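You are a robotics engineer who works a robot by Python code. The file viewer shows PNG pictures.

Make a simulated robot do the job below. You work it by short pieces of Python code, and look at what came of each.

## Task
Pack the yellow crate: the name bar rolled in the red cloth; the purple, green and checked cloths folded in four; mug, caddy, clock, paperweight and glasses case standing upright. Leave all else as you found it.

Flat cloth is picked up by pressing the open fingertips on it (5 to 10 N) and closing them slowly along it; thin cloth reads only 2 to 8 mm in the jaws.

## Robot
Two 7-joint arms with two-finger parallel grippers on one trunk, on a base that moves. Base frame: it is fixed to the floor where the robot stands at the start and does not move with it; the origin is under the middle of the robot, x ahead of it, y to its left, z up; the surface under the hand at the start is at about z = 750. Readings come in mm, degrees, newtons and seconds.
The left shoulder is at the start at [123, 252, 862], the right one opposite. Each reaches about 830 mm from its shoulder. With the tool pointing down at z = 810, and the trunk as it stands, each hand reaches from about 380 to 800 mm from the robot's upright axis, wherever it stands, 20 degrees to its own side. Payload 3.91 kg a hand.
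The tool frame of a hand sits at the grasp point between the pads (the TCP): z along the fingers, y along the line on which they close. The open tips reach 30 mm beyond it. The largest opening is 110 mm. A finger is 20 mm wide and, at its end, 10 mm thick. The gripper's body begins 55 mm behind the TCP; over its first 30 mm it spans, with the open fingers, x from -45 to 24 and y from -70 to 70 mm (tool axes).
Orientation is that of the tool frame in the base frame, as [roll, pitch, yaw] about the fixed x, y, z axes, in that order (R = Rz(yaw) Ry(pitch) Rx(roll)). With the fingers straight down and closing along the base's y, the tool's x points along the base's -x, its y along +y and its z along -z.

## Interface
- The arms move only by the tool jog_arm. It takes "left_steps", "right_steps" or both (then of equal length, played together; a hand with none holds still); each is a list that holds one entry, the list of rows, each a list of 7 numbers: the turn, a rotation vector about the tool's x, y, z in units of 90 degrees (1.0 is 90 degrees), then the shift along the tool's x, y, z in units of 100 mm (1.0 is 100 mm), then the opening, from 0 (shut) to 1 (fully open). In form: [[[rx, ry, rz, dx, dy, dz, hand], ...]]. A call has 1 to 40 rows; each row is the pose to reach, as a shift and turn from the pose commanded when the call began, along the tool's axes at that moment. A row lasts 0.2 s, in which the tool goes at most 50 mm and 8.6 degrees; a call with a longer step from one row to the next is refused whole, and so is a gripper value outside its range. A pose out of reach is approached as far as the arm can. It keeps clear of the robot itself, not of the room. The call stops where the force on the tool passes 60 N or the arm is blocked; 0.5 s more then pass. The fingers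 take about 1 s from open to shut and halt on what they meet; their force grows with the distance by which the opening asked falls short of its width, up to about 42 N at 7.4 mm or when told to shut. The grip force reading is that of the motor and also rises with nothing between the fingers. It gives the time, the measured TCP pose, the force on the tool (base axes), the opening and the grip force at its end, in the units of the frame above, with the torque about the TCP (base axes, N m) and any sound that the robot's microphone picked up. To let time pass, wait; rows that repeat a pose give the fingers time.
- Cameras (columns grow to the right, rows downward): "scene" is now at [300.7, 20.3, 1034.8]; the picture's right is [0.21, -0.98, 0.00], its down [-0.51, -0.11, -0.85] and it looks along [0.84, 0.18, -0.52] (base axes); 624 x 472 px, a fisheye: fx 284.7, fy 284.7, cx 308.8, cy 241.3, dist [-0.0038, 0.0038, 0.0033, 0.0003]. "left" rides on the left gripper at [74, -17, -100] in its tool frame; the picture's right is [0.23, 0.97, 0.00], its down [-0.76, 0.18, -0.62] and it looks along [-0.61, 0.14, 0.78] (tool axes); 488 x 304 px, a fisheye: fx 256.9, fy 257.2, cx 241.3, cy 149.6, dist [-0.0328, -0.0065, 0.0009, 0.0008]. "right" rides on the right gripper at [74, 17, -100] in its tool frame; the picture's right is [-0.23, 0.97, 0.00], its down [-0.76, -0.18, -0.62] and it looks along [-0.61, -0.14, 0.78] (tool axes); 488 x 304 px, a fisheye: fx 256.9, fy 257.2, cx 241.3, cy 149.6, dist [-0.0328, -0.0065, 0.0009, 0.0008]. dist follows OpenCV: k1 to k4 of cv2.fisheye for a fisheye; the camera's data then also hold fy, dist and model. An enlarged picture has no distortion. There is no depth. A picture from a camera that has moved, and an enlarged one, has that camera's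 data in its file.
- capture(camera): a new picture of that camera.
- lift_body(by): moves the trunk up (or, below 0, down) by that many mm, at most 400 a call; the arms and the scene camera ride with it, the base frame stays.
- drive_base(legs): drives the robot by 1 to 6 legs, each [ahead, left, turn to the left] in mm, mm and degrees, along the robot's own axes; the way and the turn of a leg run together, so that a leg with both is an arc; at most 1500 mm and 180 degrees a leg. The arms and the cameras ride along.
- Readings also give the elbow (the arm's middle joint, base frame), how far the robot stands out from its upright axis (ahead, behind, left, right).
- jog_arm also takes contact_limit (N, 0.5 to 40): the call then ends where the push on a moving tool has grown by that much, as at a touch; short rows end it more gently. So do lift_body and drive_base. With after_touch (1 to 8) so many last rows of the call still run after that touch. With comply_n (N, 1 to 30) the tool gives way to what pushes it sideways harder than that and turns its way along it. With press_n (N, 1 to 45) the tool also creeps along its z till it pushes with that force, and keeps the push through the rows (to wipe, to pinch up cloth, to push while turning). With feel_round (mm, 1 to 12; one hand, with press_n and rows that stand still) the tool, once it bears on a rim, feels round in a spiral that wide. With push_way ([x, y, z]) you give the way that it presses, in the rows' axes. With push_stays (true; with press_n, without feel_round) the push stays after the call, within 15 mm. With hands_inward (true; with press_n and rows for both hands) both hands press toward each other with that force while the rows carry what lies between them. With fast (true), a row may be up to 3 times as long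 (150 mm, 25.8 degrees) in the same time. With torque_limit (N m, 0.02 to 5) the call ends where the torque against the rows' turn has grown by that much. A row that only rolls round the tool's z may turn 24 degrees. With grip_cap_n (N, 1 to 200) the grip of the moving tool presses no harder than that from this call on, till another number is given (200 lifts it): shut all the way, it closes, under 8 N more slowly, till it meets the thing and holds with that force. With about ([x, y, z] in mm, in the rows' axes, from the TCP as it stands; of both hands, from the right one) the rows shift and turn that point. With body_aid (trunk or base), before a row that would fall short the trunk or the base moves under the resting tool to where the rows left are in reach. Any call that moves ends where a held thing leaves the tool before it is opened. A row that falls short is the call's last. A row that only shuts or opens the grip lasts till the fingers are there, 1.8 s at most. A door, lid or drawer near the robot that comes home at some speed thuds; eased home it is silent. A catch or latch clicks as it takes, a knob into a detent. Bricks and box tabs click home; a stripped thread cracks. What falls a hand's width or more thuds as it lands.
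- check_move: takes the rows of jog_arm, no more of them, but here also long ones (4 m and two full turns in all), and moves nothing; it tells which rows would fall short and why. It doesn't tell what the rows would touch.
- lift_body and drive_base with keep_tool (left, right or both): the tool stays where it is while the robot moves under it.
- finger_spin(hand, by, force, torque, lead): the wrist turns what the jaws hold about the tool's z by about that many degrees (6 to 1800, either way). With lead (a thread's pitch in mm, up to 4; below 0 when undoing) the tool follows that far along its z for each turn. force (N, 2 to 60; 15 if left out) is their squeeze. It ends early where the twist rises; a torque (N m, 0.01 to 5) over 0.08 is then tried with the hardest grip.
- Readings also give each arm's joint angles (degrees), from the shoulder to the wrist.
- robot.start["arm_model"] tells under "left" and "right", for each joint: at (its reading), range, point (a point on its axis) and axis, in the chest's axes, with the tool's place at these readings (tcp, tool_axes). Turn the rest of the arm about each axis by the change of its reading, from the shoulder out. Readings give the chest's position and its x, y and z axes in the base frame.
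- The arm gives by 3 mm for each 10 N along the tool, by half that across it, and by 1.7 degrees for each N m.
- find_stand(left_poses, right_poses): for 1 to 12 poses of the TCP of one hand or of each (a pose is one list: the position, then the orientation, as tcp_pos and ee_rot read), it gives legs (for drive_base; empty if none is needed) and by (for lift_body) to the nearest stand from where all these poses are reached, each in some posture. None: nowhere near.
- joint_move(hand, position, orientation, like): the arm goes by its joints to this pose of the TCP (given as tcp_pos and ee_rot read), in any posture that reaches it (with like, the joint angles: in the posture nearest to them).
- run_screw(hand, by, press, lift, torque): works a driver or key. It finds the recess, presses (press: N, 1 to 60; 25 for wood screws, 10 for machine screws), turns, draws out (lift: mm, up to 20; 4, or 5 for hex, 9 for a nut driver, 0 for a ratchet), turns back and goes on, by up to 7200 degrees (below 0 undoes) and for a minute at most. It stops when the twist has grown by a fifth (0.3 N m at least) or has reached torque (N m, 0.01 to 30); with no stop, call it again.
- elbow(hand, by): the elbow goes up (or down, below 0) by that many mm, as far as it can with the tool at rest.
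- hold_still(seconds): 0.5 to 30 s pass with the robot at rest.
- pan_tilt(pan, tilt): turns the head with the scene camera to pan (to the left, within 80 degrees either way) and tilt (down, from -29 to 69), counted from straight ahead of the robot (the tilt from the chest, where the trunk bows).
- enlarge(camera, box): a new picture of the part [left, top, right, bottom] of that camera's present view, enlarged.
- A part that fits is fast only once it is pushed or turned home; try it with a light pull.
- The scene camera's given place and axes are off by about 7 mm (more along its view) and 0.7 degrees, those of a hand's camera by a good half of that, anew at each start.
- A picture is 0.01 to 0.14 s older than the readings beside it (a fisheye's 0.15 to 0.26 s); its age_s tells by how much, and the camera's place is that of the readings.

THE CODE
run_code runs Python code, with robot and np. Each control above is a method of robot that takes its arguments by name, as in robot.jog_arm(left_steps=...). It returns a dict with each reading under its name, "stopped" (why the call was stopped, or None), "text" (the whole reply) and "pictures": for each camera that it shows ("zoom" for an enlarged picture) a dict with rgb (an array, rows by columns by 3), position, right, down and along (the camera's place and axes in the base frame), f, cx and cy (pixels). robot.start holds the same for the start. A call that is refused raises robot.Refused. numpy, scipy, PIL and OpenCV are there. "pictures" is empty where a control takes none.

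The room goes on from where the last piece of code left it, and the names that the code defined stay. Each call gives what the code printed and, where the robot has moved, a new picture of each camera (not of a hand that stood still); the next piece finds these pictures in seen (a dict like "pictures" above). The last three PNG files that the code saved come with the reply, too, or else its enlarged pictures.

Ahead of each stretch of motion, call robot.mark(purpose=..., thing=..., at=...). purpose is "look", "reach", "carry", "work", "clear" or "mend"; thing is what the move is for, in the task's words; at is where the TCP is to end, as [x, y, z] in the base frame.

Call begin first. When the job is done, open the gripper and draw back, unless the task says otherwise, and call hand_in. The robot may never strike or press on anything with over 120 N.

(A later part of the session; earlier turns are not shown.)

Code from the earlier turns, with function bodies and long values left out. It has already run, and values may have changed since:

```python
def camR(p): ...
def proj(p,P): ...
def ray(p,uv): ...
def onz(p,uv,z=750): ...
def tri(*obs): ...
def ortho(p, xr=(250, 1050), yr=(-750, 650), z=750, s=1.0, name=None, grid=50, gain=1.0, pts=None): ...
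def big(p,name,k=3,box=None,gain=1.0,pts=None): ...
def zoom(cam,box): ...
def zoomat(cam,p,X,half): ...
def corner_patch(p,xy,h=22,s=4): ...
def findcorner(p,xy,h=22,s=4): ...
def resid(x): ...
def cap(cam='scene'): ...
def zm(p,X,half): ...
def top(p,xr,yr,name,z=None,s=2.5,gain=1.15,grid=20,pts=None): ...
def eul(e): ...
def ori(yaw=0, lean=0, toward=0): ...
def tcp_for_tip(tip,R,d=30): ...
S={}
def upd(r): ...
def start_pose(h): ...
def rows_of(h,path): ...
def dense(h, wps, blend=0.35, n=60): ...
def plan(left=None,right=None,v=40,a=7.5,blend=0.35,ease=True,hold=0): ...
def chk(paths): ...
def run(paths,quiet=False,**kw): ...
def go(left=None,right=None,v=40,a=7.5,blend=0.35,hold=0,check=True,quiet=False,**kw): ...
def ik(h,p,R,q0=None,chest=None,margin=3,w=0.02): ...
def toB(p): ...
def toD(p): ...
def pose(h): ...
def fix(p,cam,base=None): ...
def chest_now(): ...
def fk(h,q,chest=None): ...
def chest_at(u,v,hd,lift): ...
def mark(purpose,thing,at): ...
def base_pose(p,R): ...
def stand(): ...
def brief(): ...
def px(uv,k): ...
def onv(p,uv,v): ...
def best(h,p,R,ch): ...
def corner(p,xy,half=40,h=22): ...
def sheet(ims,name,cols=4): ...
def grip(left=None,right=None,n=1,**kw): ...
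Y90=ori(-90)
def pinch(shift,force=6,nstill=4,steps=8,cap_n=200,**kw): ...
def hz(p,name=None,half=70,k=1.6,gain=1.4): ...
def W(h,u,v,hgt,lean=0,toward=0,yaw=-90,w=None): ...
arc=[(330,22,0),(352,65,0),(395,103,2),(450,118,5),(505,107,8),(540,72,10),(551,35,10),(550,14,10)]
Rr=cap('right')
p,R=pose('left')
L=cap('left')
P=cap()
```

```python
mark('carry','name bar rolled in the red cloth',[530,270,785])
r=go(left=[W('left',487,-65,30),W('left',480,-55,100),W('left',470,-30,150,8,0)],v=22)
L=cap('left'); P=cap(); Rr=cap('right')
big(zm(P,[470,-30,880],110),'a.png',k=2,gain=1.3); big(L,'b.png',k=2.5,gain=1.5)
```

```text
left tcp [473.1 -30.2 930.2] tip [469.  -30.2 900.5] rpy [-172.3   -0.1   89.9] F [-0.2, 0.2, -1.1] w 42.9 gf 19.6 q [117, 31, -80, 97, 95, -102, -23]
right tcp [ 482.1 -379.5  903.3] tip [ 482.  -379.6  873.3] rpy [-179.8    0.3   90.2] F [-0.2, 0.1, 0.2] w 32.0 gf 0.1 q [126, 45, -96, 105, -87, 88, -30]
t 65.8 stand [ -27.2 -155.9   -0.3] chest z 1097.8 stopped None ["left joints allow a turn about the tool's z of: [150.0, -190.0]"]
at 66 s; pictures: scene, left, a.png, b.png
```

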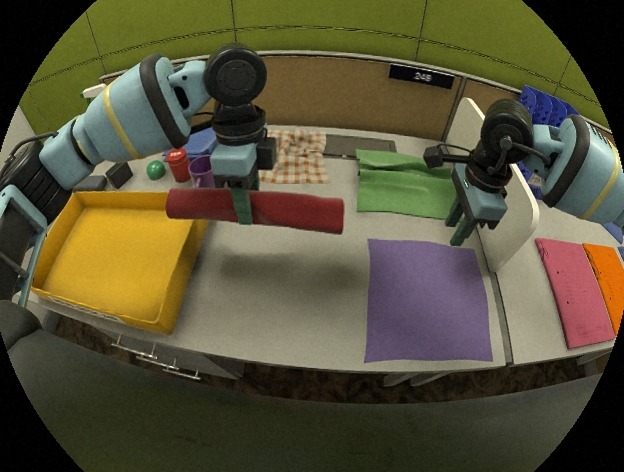

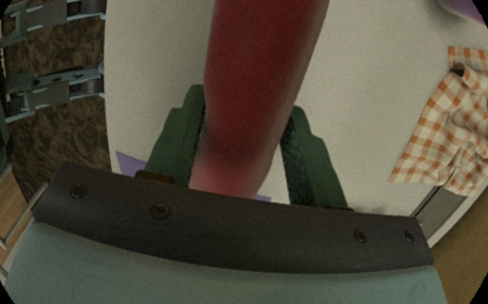

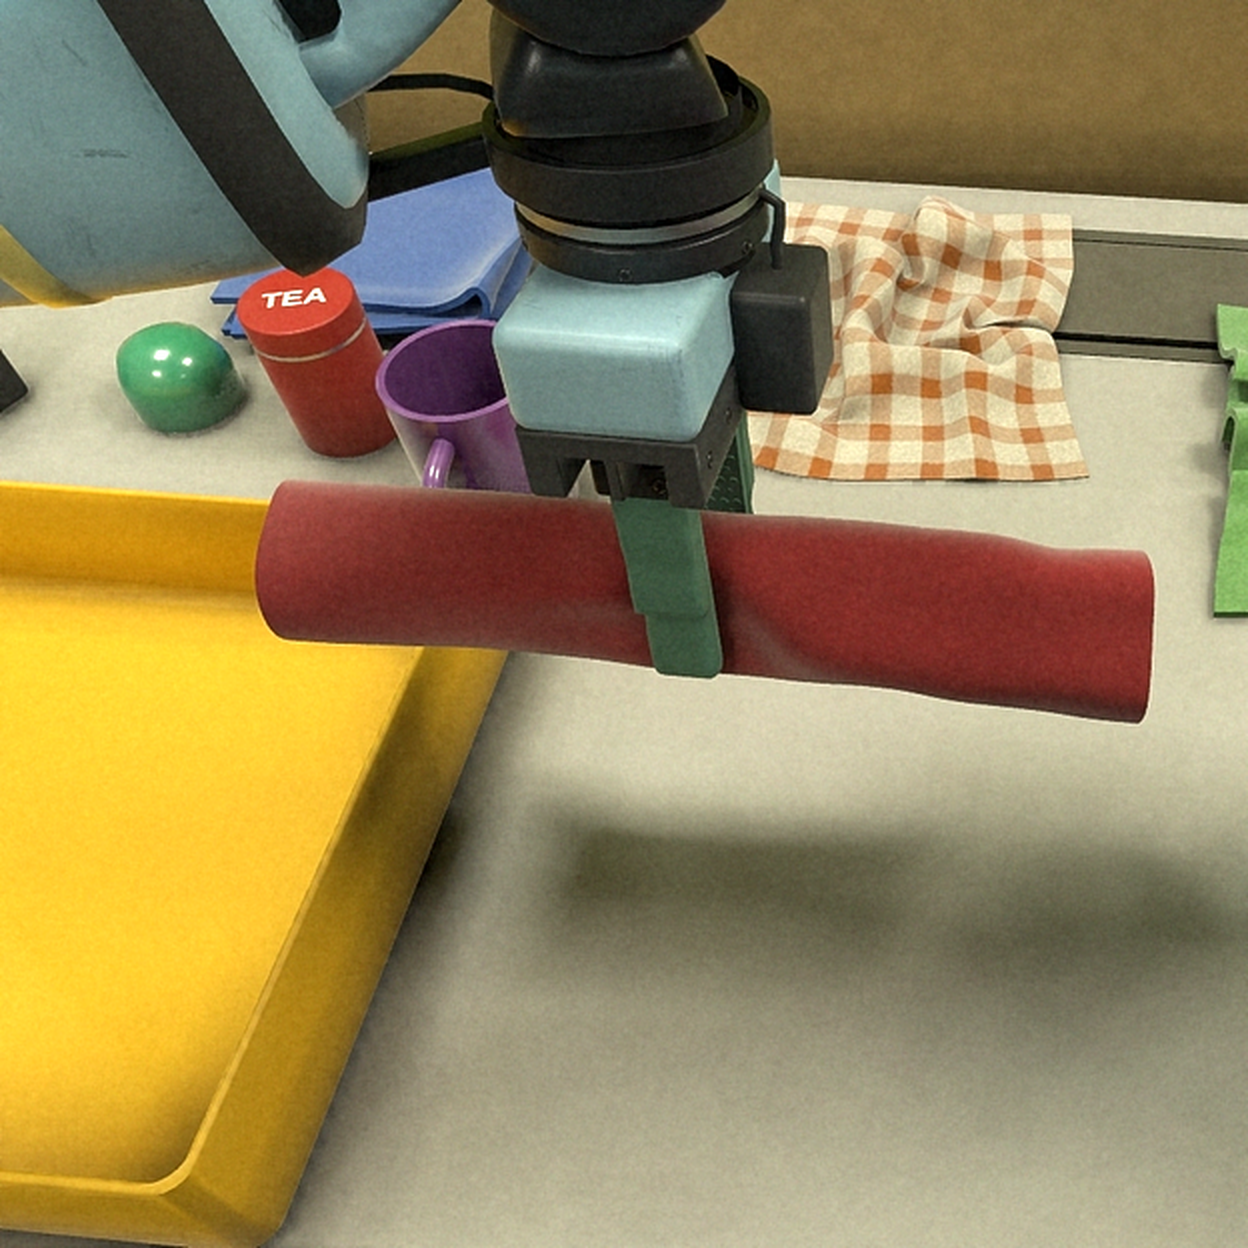

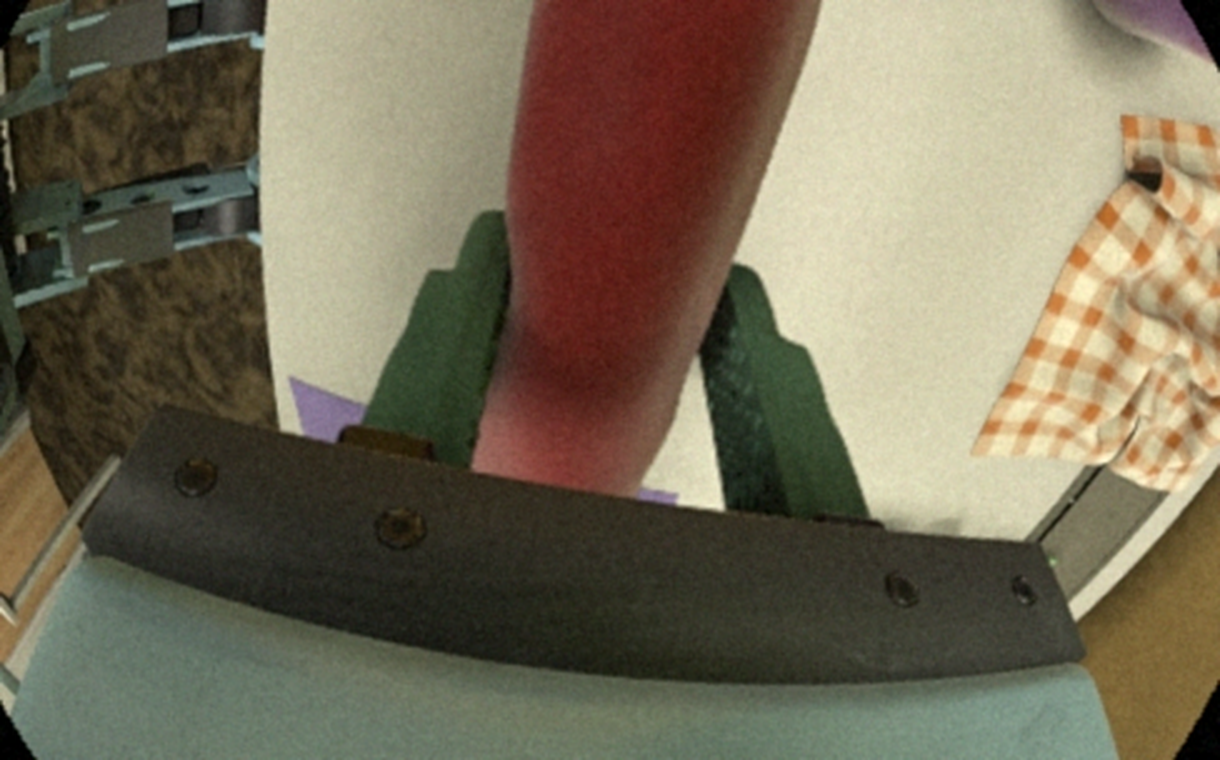

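```python
r=go(left=[W('left',450,120,165,14,0),W('left',436,270,160,20,0),W('left',434,288,115,20,0),W('left',436,288,78,20,0)],v=35,a=5,quiet=True)
r=go(left=[W('left',448,288,58,20,0),W('left',472,288,42,17,0),W('left',498,288,26,10,0),W('left',517,288,15,3,0),W('left',524,288,11,0,0)],v=12,a=4)
L=cap('left'); P=cap()
big(zm(P,[500,280,770],70),'a.png',k=2,gain=1.3); big(L,'b.png',k=2.5,gain=1.3)
```

```text
left tcp [524.9 287.8 792. ] tip [525.  287.9 762. ] rpy [179.9  -0.3  89.9] F [-0.4, 0.4, -0.8] w 42.9 gf 19.4 q [108, 60, -90, 81, 85, -78, -69]
right tcp [ 481.9 -379.3  903.1] tip [ 481.8 -379.5  873.1] rpy [-179.8    0.4   90.2] F [0.0, 0.1, 0.1] w 32.0 gf 0.1 q [126, 45, -96, 105, -87, 88, -30]
t 71.7 stand [ -27.2 -155.9   -0.3] chest z 1097.7 stopped None ["left joints allow a turn about the tool's z of: [100.0, -240.0]"]
at 72 s; pictures: scene, left, a.png, b.png
```

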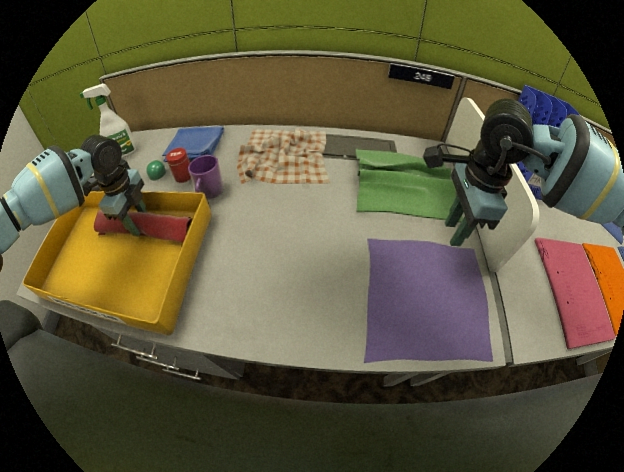

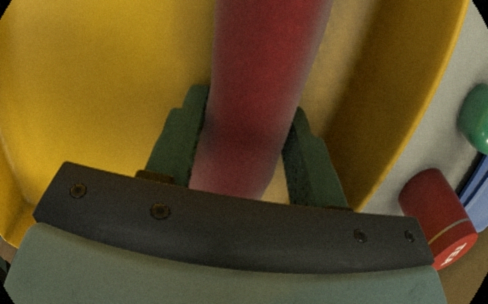

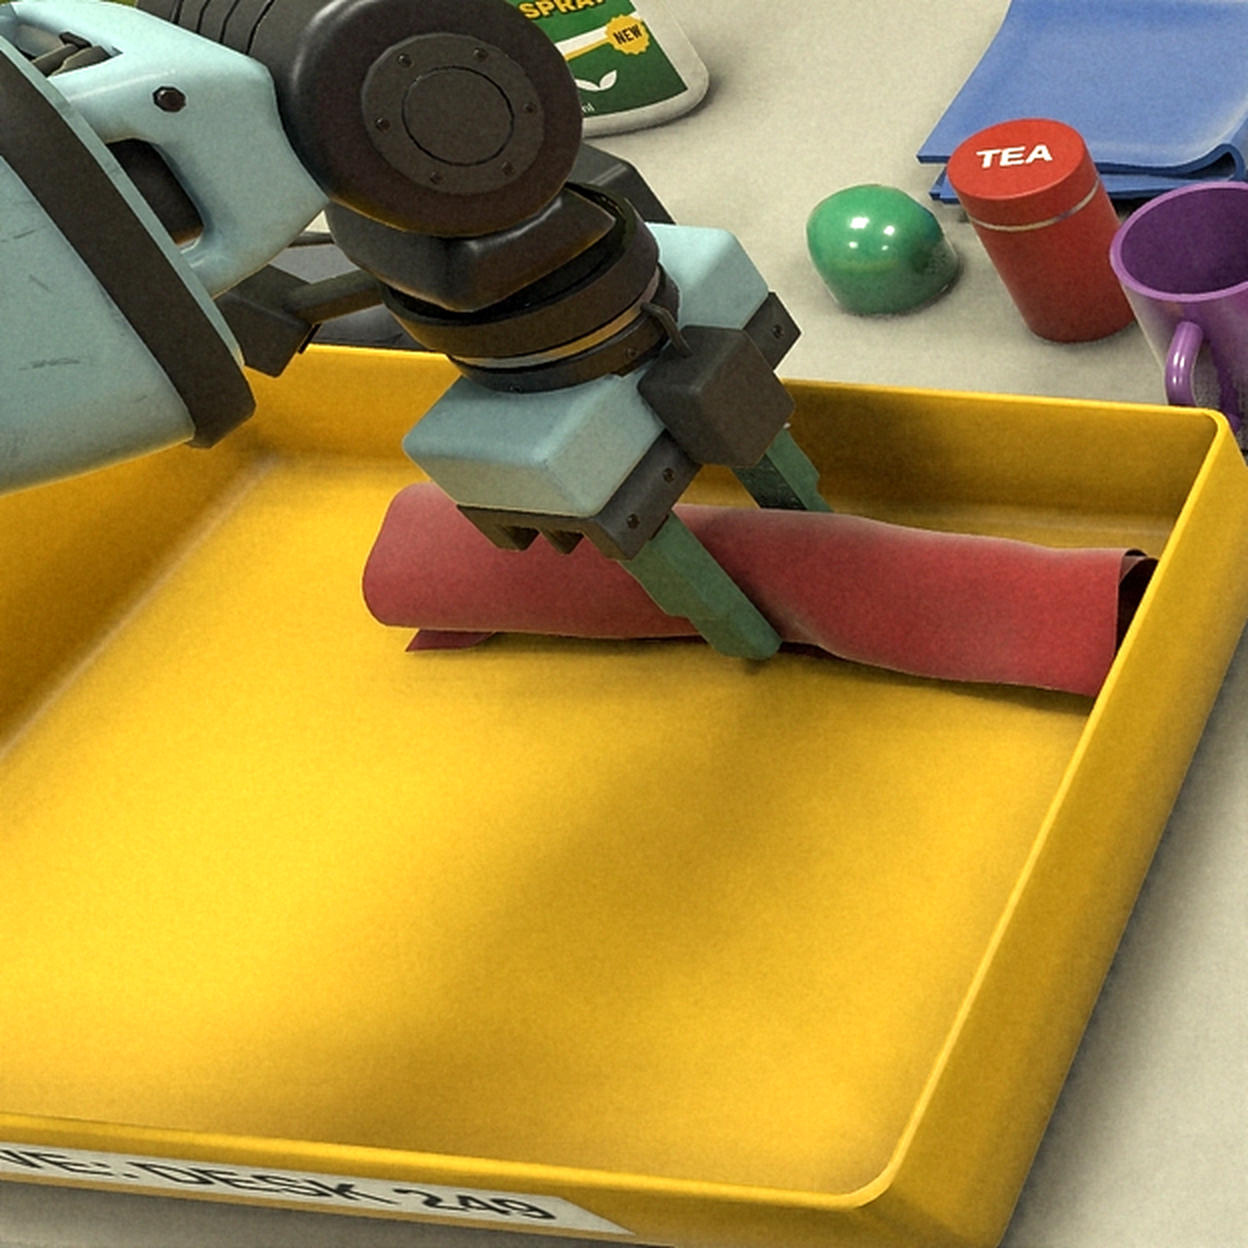

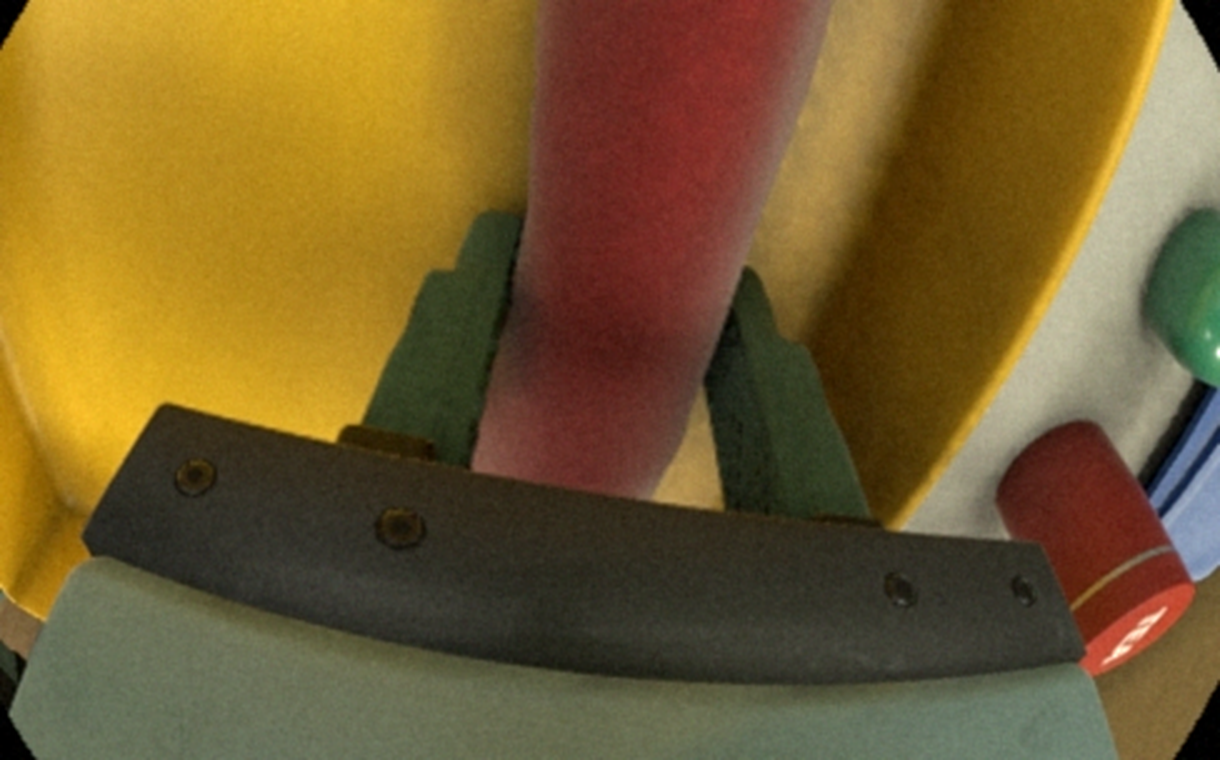

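```python
r=go(left=[W('left',526,288,-2)],v=3,contact_limit=3)
p,R=pose('left')
mark('clear','name bar rolled in the red cloth',[520,280,900])
r=run({'left':[(p+[0,0,0.7],Y90,50),(p+[0,0,2],Y90,55)]},quiet=True)
r=go(left=[W('left',526,288,60,w=56),W('left',515,270,125,w=50),W('left',470,120,140,w=40),W('left',410,-100,120,w=32)],v=45,a=6)
P=cap()
big(zm(P,[500,280,770],60),'a.png',k=2,gain=1.2); top(P,(250,600),(-560,-200),'b.png',s=3)
```

```text
left tcp [525.7 287.5 787.7] tip [525.8 287.6 757.7] rpy [179.9  -0.2  89.9] F [-0.1, 0.3, 0.2] w 42.9 gf 20.1 q [108, 60, -90, 80, 85, -78, -69]
right tcp [ 481.9 -379.5  903.2] tip [ 481.8 -379.7  873.2] rpy [-179.8    0.4   90.2] F [0.0, 0.1, 0.1] w 32.0 gf 0.1 q [126, 45, -96, 105, -87, 88, -30]
t 73.2 stand [ -27.2 -155.9   -0.3] chest z 1097.7 stopped stopped in row 5 (left hand): the force on the tool changed by as much as was asked; the commanded pose now lies on the row's line, as far along as the tool got ["left joints allow a turn about the tool's z of: [100.0, -240.0]", "stopped in row 5 (left hand): the force on the tool changed by as much as was asked; the commanded pose now lies on the row's line, as far along as the tool got"]
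left tcp [ 409.1 -100.2  901.1] tip [ 409.1 -100.2  871.1] rpy [-180.    -0.1   90. ] F [-0.1, 0.4, -0.1] w 32.4 gf 0.0 q [118, 25, -87, 112, 89, -93, -3]
right tcp [ 481.9 -379.3  903.4] tip [ 481.8 -379.5  873.4] rpy [-179.8    0.4   90.2] F [0.0, 0.1, 0.2] w 32.0 gf 0.1 q [126, 45, -96, 105, -87, 88, -30]
t 76.9 stand [ -27.2 -155.9   -0.3] chest z 1097.4 stopped None ["left joints allow a turn about the tool's z of: [160.0, -170.0]"]
at 77 s; pictures: scene, left, a.png, b.png
```

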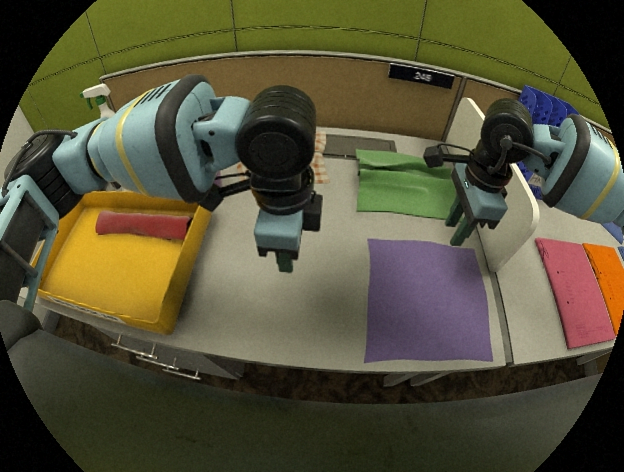

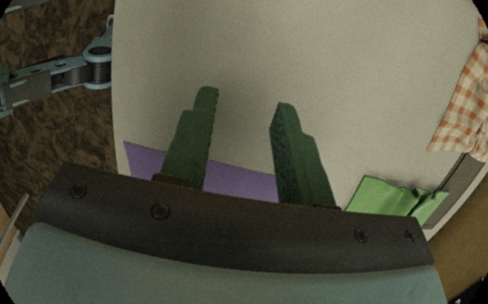

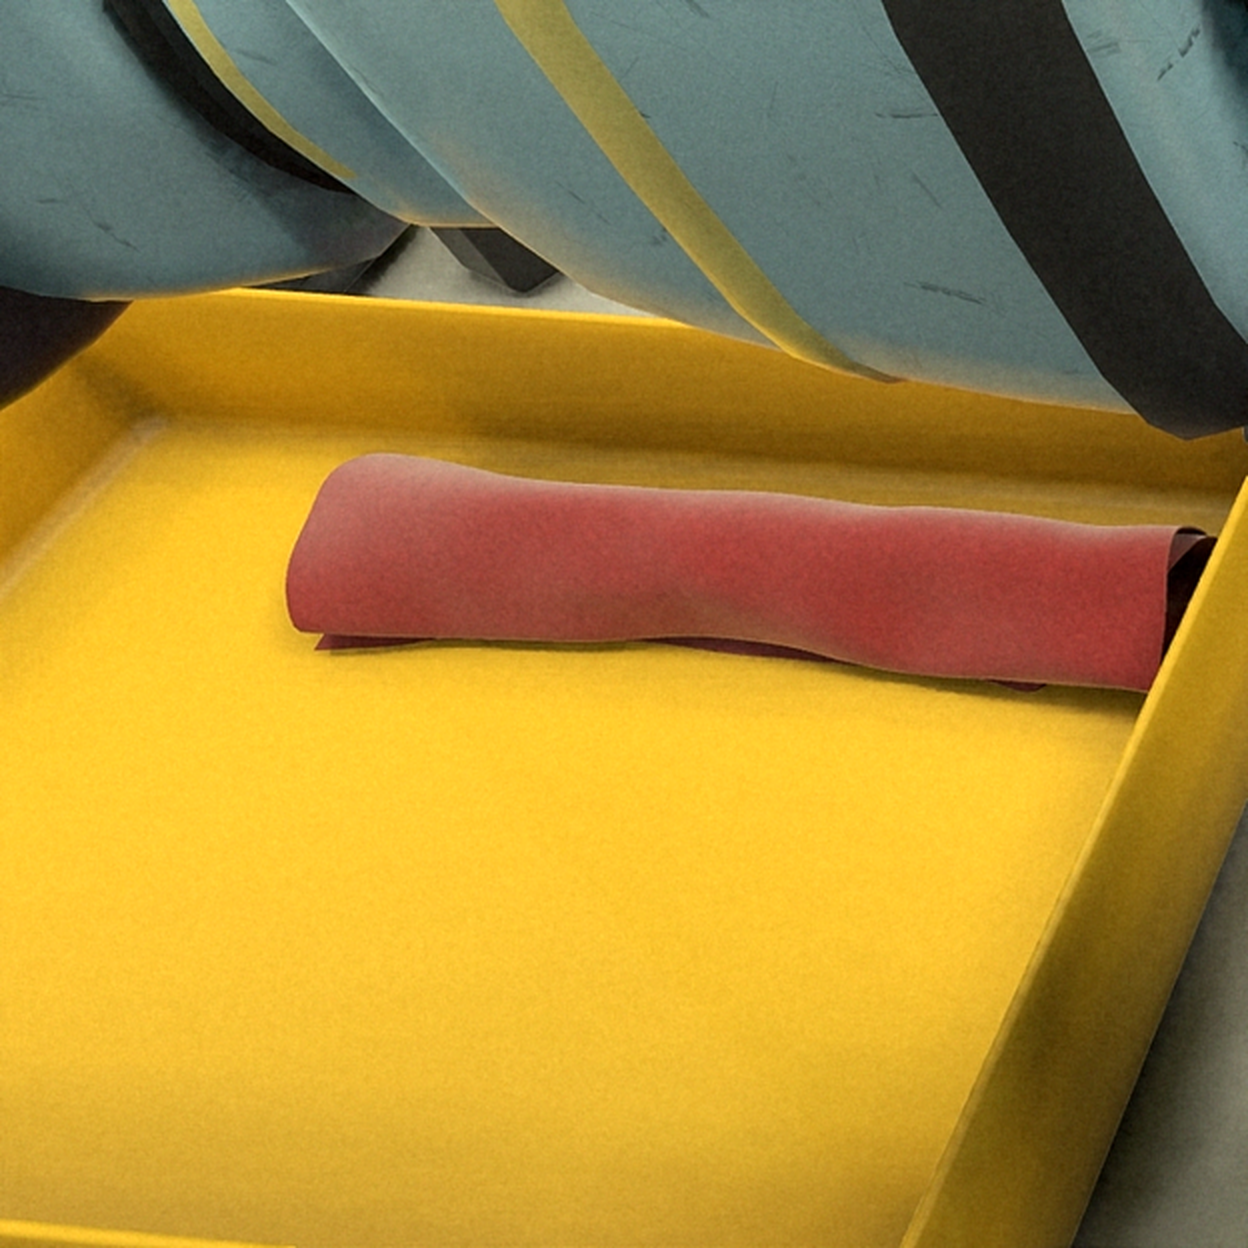

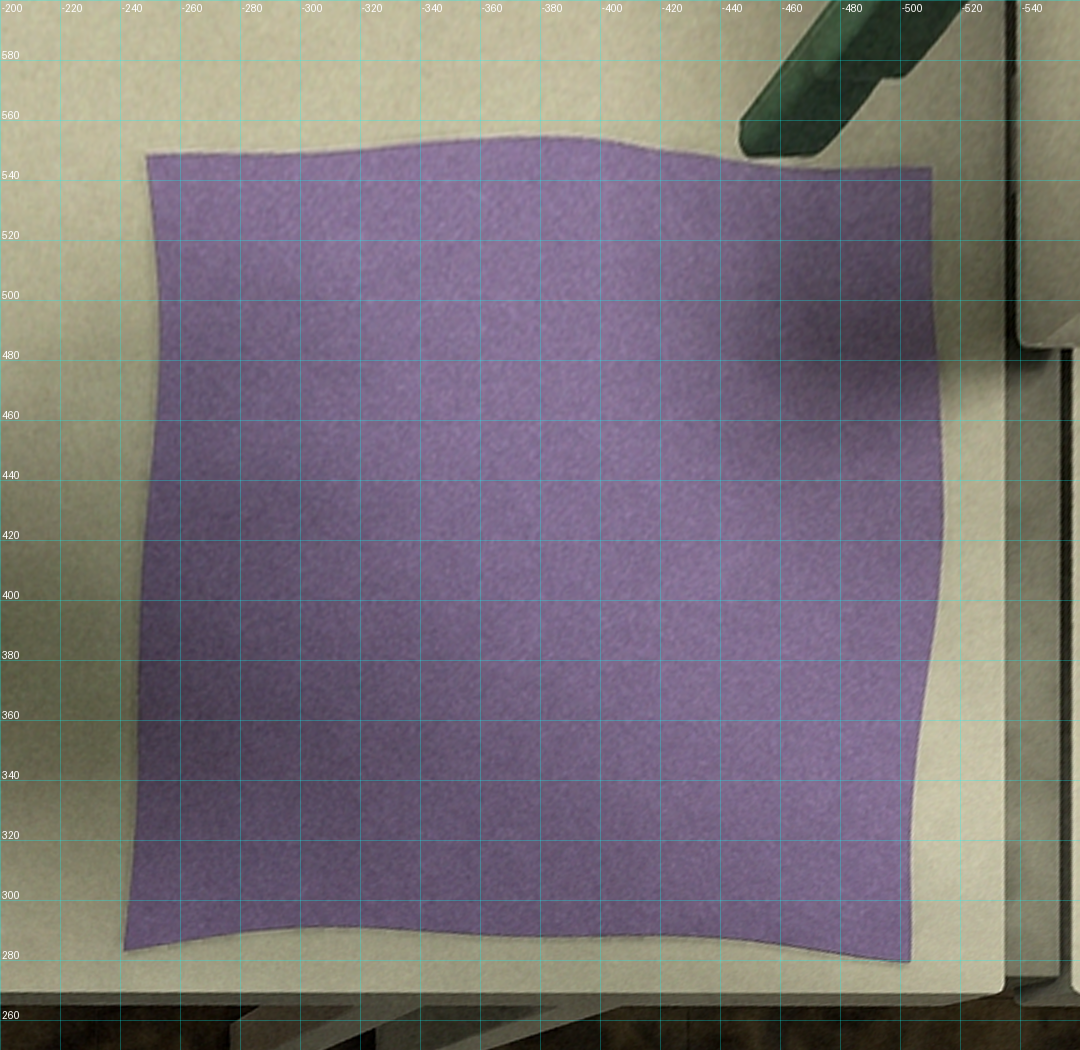

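```python
mark('reach','purple cloth',[310,-270,783])
r=go(left=[W('left',345,-235,75),W('left',312,-270,30),W('left',310,-270,20)],right=[W('right',380,-440,90),W('right',314,-460,32),W('right',310,-460,20)],v=35)
L=cap('left'); Rr=cap('right')
I1=ortho(L,xr=(250,370),yr=(-330,-210),z=752,s=4,grid=10,gain=1.5); I2=ortho(Rr,xr=(250,370),yr=(-530,-410),z=755,s=4,grid=10,gain=1.5); sheet([I1,I2],'a.png')
print(toD(S['right_elbow']))
```

```text
left tcp [ 308.8 -270.4  801.1] tip [ 308.8 -270.4  771.1] rpy [-180.    0.   90.] F [-0.2, 0.1, 0.4] w 32.4 gf 0.0 q [109, -5, -97, 100, 77, -87, 17]
right tcp [ 311.3 -460.9  804.7] tip [ 311.2 -461.2  774.7] rpy [-179.8    0.5   90.1] F [0.0, -0.1, 0.4] w 32.0 gf 0.0 q [115, 73, -105, 138, -106, 78, -23]
t 79.1 stand [ -27.2 -155.9   -0.3] chest z 1097.3 stopped None ["left joints allow a turn about the tool's z of: [190.0, -170.0]", "right joints allow a turn about the tool's z of: [190.0, -150.0]"]
[ 170.2 -723.4 1068. ]
at 79 s; pictures: scene, right, left, a.png
```

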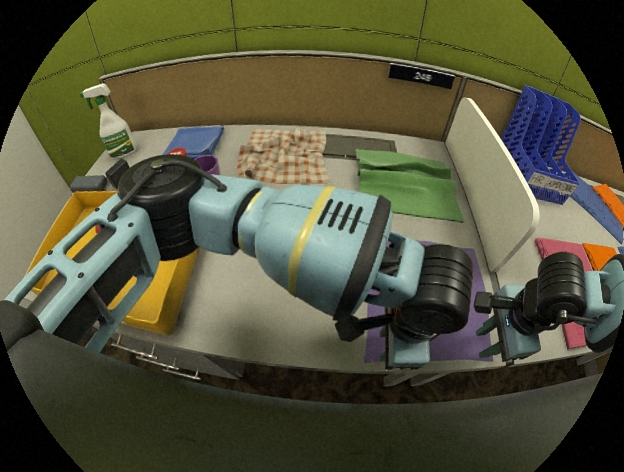

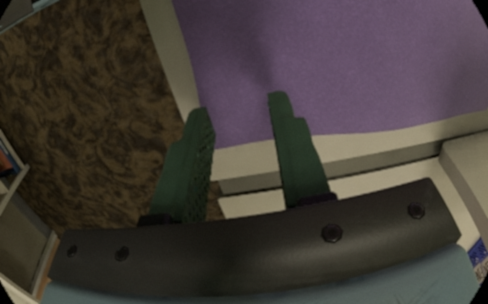

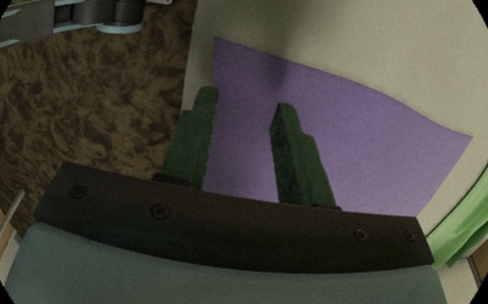

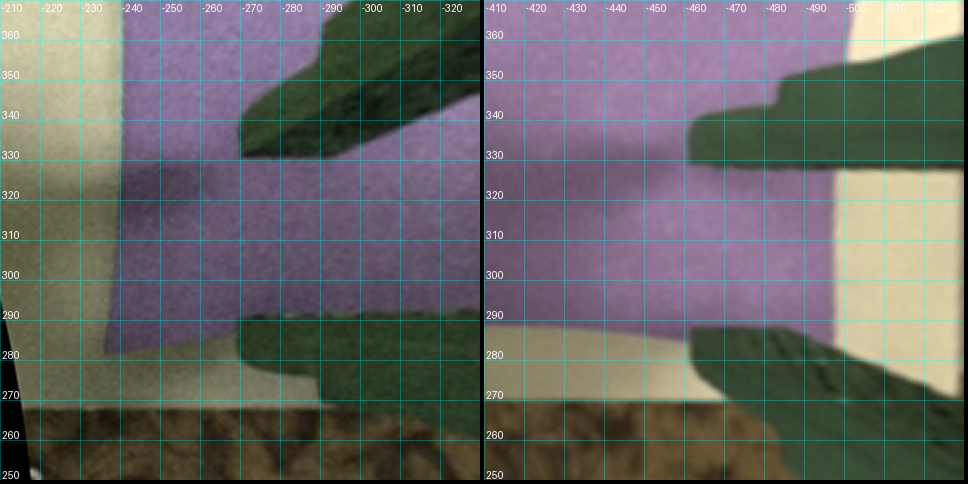

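```python
r=go(left=[W('left',313.5,-270,3.5)],right=[W('right',311,-460,3)],v=15,quiet=True)
mark('work','purple cloth',[324,-270,782])
r=pinch({'left':[11,0,0],'right':[11,0,0]})
L=cap('left'); Rr=cap('right')
sheet([hz(L,half=100),hz(Rr,half=100)],'a.png')
```

```text
left tcp [ 322.4 -270.1  782. ] tip [ 322.3 -270.3  752. ] rpy [-179.9    0.3   89.7] F [-1.2, 0.2, 4.2] w 2.3 gf 11.5 q [107, -5, -98, 97, 76, -85, 13]
right tcp [ 322.3 -460.5  784.6] tip [ 322.2 -460.6  754.6] rpy [-179.8    0.3   90.5] F [-1.3, 0.1, 6.2] w 2.3 gf 19.8 q [112, 71, -106, 135, -109, 76, -24]
t 83.0 stand [ -27.2 -155.9   -0.3] chest z 1097.5 stopped None ["left joints allow a turn about the tool's z of: [180.0, -170.0]", "right joints allow a turn about the tool's z of: [190.0, -150.0]"]
at 83 s; pictures: scene, right, left, a.png
```

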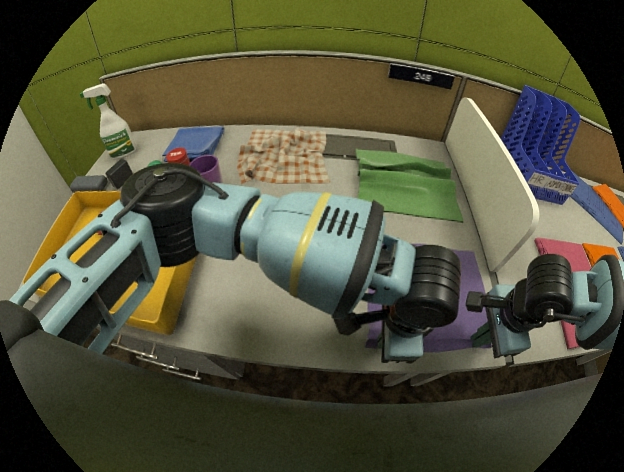

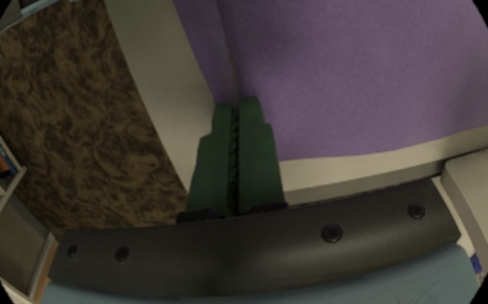

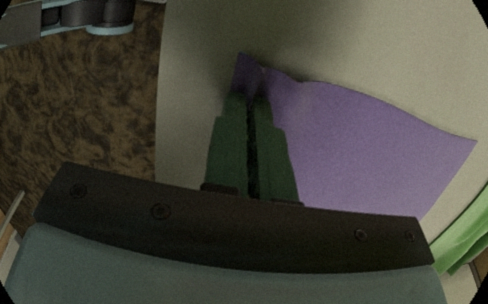

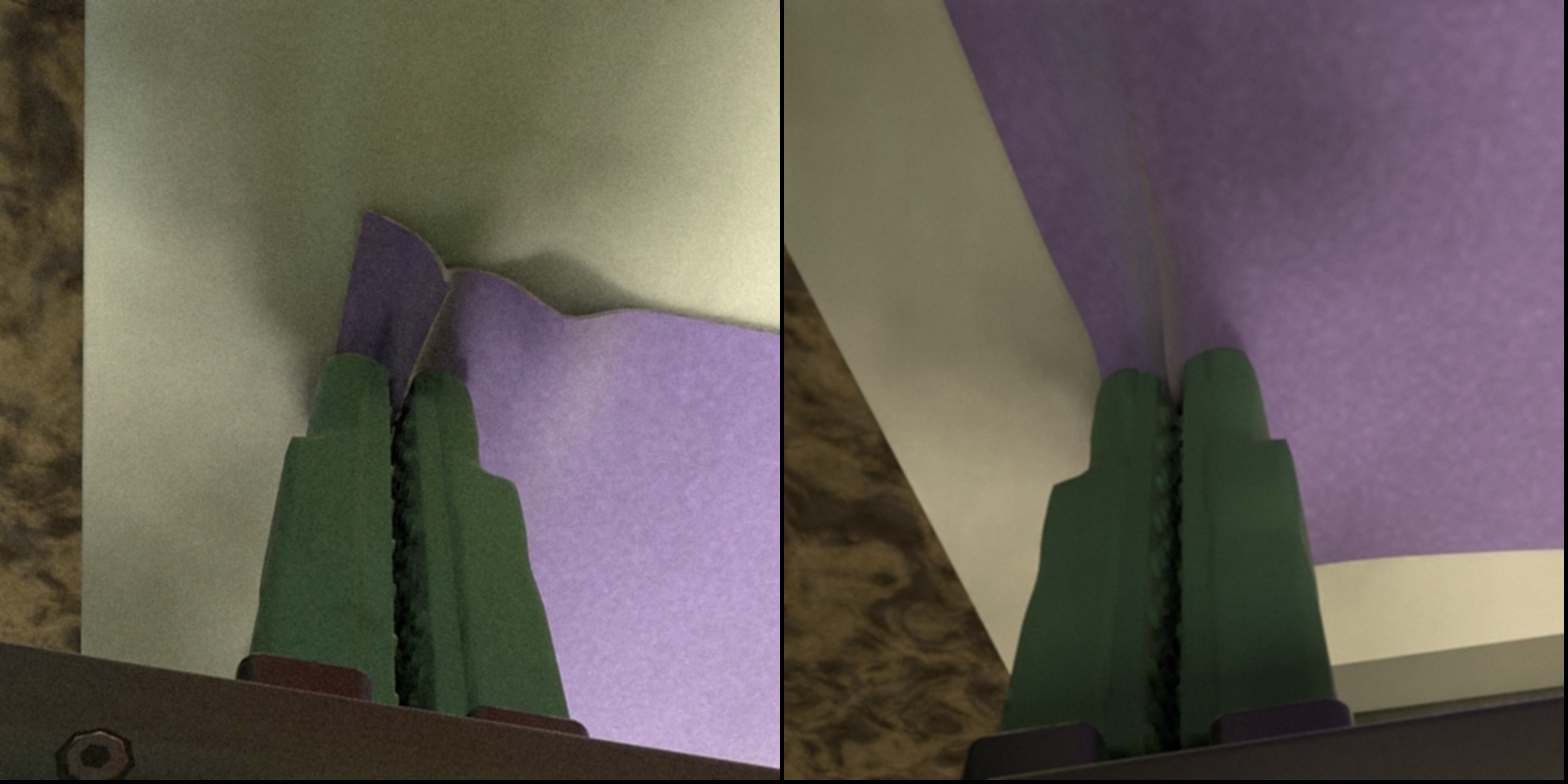

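```python
mark('work','purple cloth',[500,-277,795])
arc=[(328,16,0,0),(348,44,1,2),(382,70,2,5),(418,80,3,8),(455,66,5,10),(485,40,6,10),(499,14,7,10)]
r=go(left=[W('left',u,-270-d,h_,l,90) for u,h_,d,l in arc],right=[W('right',u,-460.5-d,h_,l,90) for u,h_,d,l in arc],v=20,a=5)
L=cap('left'); Rr=cap('right'); P=cap()
I1=ortho(L,xr=(380,580),yr=(-370,-210),z=753,s=4,grid=10,gain=1.5); I2=ortho(Rr,xr=(380,580),yr=(-540,-380),z=756,s=4,grid=10,gain=1.5); sheet([I1,I2],'a.png')
top(P,(350,600),(-560,-200),'b.png',s=3); print(toD(S['right_elbow']))
```

```text
left tcp [ 500.  -271.3  792.4] tip [ 500.1 -276.3  762.8] rpy [179.8   9.6  90.1] F [-0.4, -0.1, 0.3] w 2.3 gf 11.4 q [107, -4, -89, 66, 80, -77, -20]
right tcp [ 500.7 -463.5  796.3] tip [ 500.6 -468.9  766.8] rpy [-180.    10.3   89.5] F [-0.1, 0.4, 0.4] w 2.3 gf 19.1 q [116, 48, -101, 98, -102, 84, -38]
t 86.2 stand [ -27.2 -155.9   -0.3] chest z 1098.0 stopped None ["left joints allow a turn about the tool's z of: [150.0, -210.0]", "right joints allow a turn about the tool's z of: [210.0, -130.0]"]
[ 290.6 -641.3 1061.9]
at 86 s; pictures: scene, right, left, a.png, b.png
```

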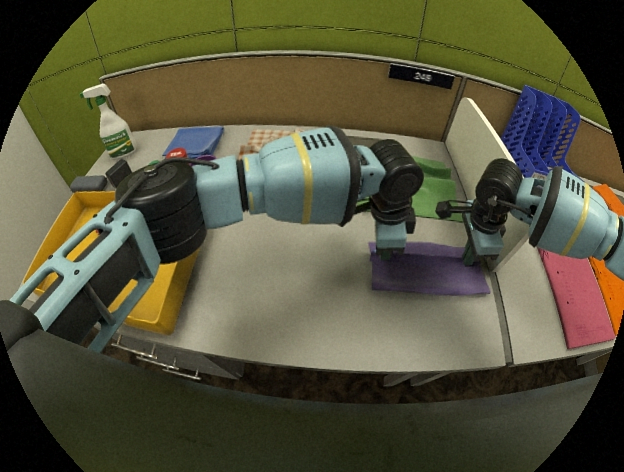

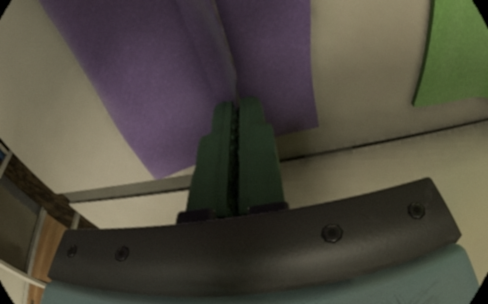

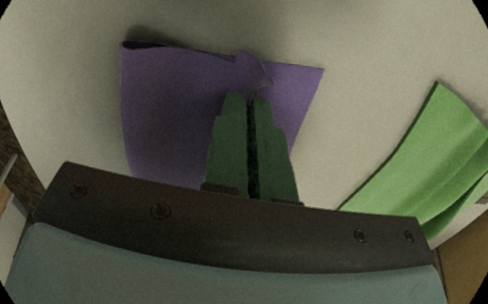

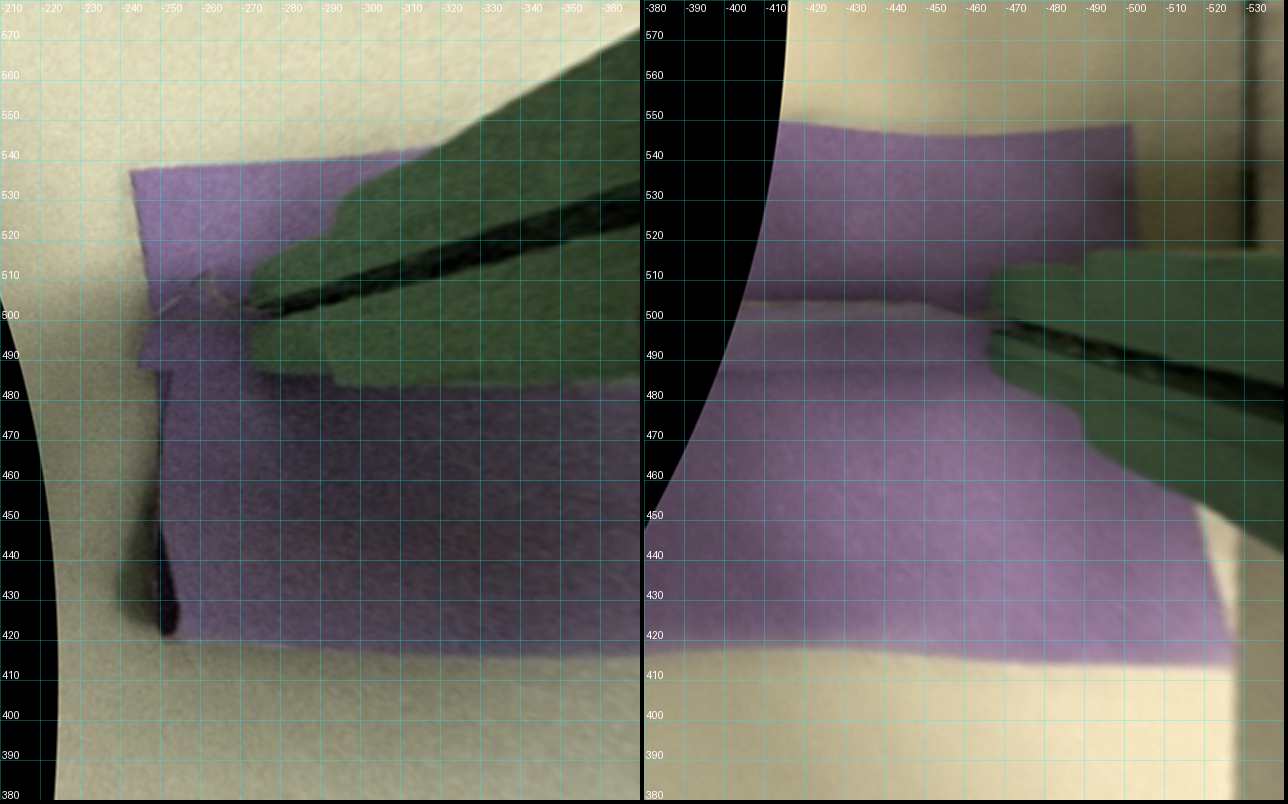

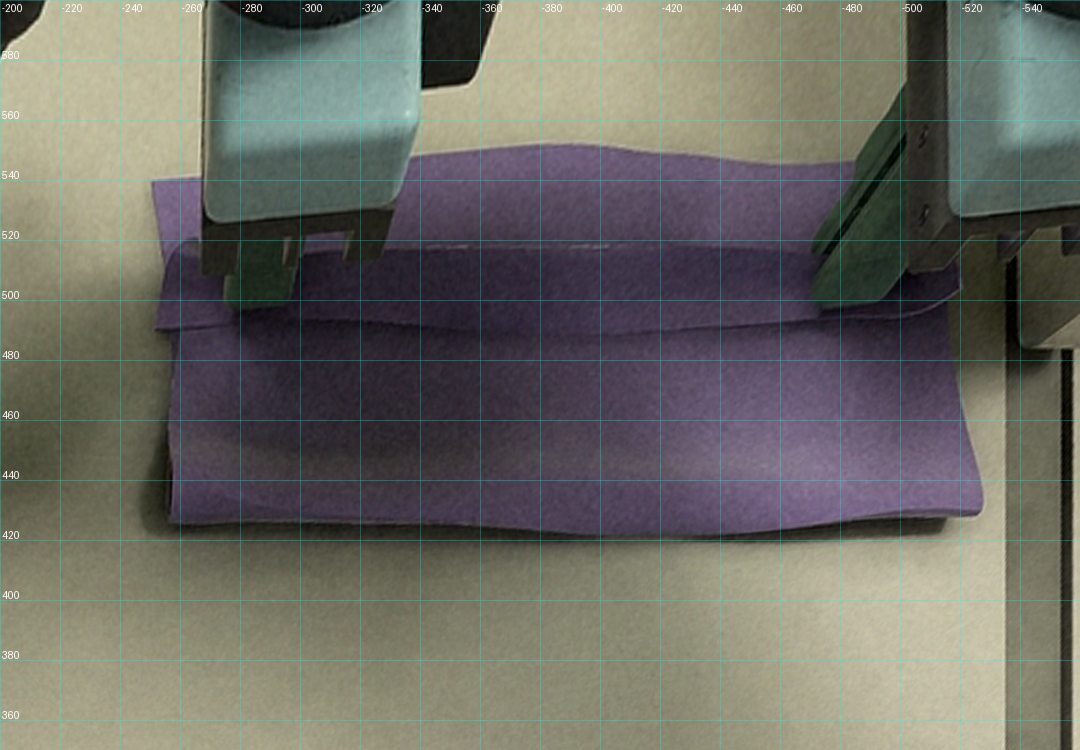

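```python
r=go(left=[W('left',501,-276,10,10,90)],right=[W('right',508,-466,10,10,90)],v=8,quiet=True)
mark('clear','purple cloth',[490,-270,870])
r=grip(left=24,right=24,n=2,quiet=True)
r=go(left=[W('left',514,-276,24,10,90,w=28),W('left',520,-270,55,6,90,yaw=-80,w=30),W('left',500,-240,85,0,0,yaw=-45,w=32),W('left',485,-225,85,0,0,yaw=-10,w=32)],
     right=[W('right',521,-464,24,12,90,w=28),W('right',520,-455,65,12,90,w=30),W('right',480,-460,130,6,90,w=32),W('right',430,-470,170,0,90,w=32)],v=35,a=7)
L=cap('left'); Rr=cap('right'); P=cap()
top(P,(350,600),(-560,-200),'a.png',s=3); big(L,'b.png',k=2.5,gain=1.5); print(toD(S['right_elbow']))
```

```text
left tcp [ 485.6 -224.3  863.8] tip [ 485.7 -224.   833.8] rpy [179.5   0.1 170.3] F [0.0, 0.2, 0.4] w 32.4 gf 0.0 q [114, 0, -87, 76, 83, -92, 66]
right tcp [ 431.9 -470.9  952.8] tip [ 431.9 -471.   922.8] rpy [179.9   0.1  89.8] F [0.2, 0.0, -0.2] w 32.4 gf 0.0 q [129, 63, -91, 116, -84, 95, -37]
t 91.5 stand [ -27.2 -155.9   -0.3] chest z 1097.5 stopped None ["left joints allow a turn about the tool's z of: [230.0, -110.0]", "right joints allow a turn about the tool's z of: [210.0, -130.0]"]
[ 222.3 -696.4 1113.9]
at 91 s; pictures: scene, right, left, a.png, b.png
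```

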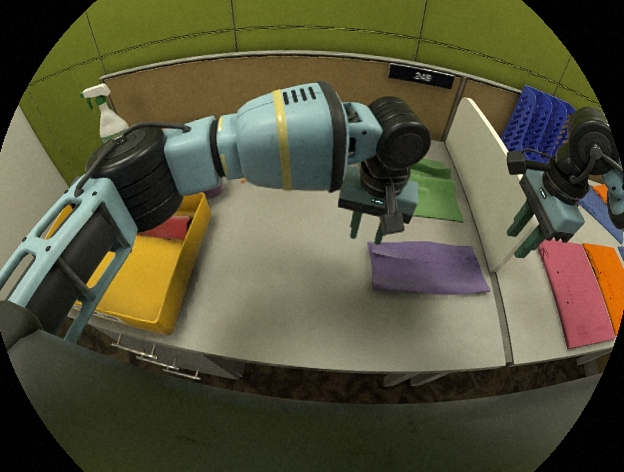

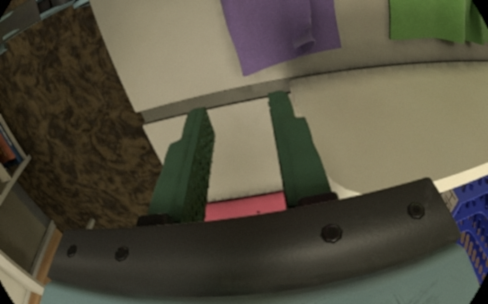

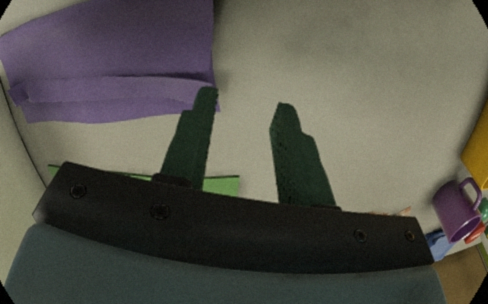

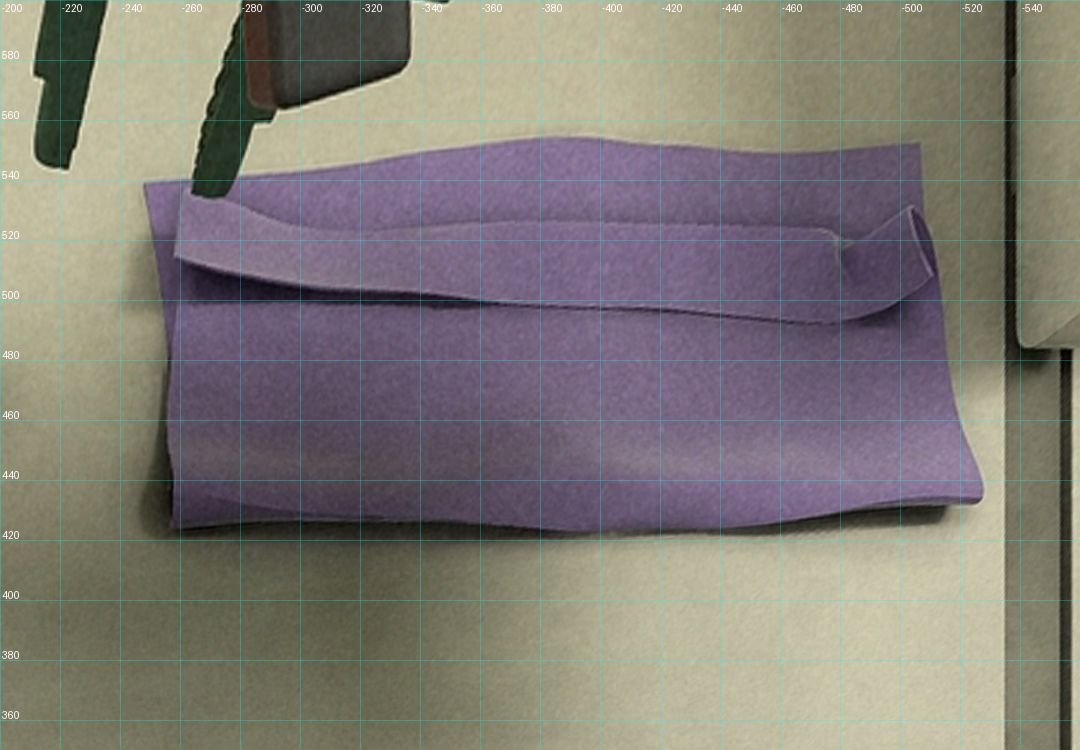

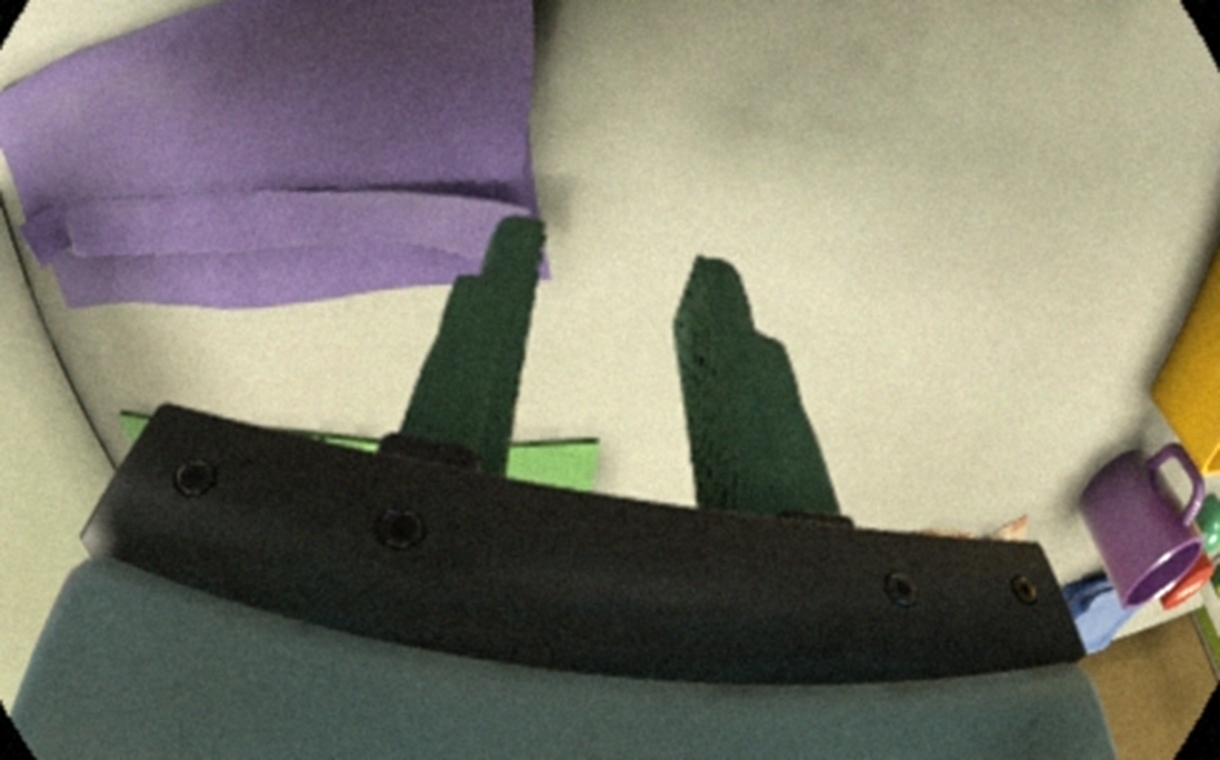

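```python
za_=zm(P,[505,-290,760],30); zb_=zm(L,[505,-290,760],60); zc_=zm(Rr,[505,-470,760],50)
big(za_,'a.png',k=2,gain=1.5); big(zb_,'b.png',k=2.5,gain=1.3); big(zc_,'c.png',k=2.5,gain=1.6)
```

```text
at 91 s; pictures: a.png, b.png, c.png
```

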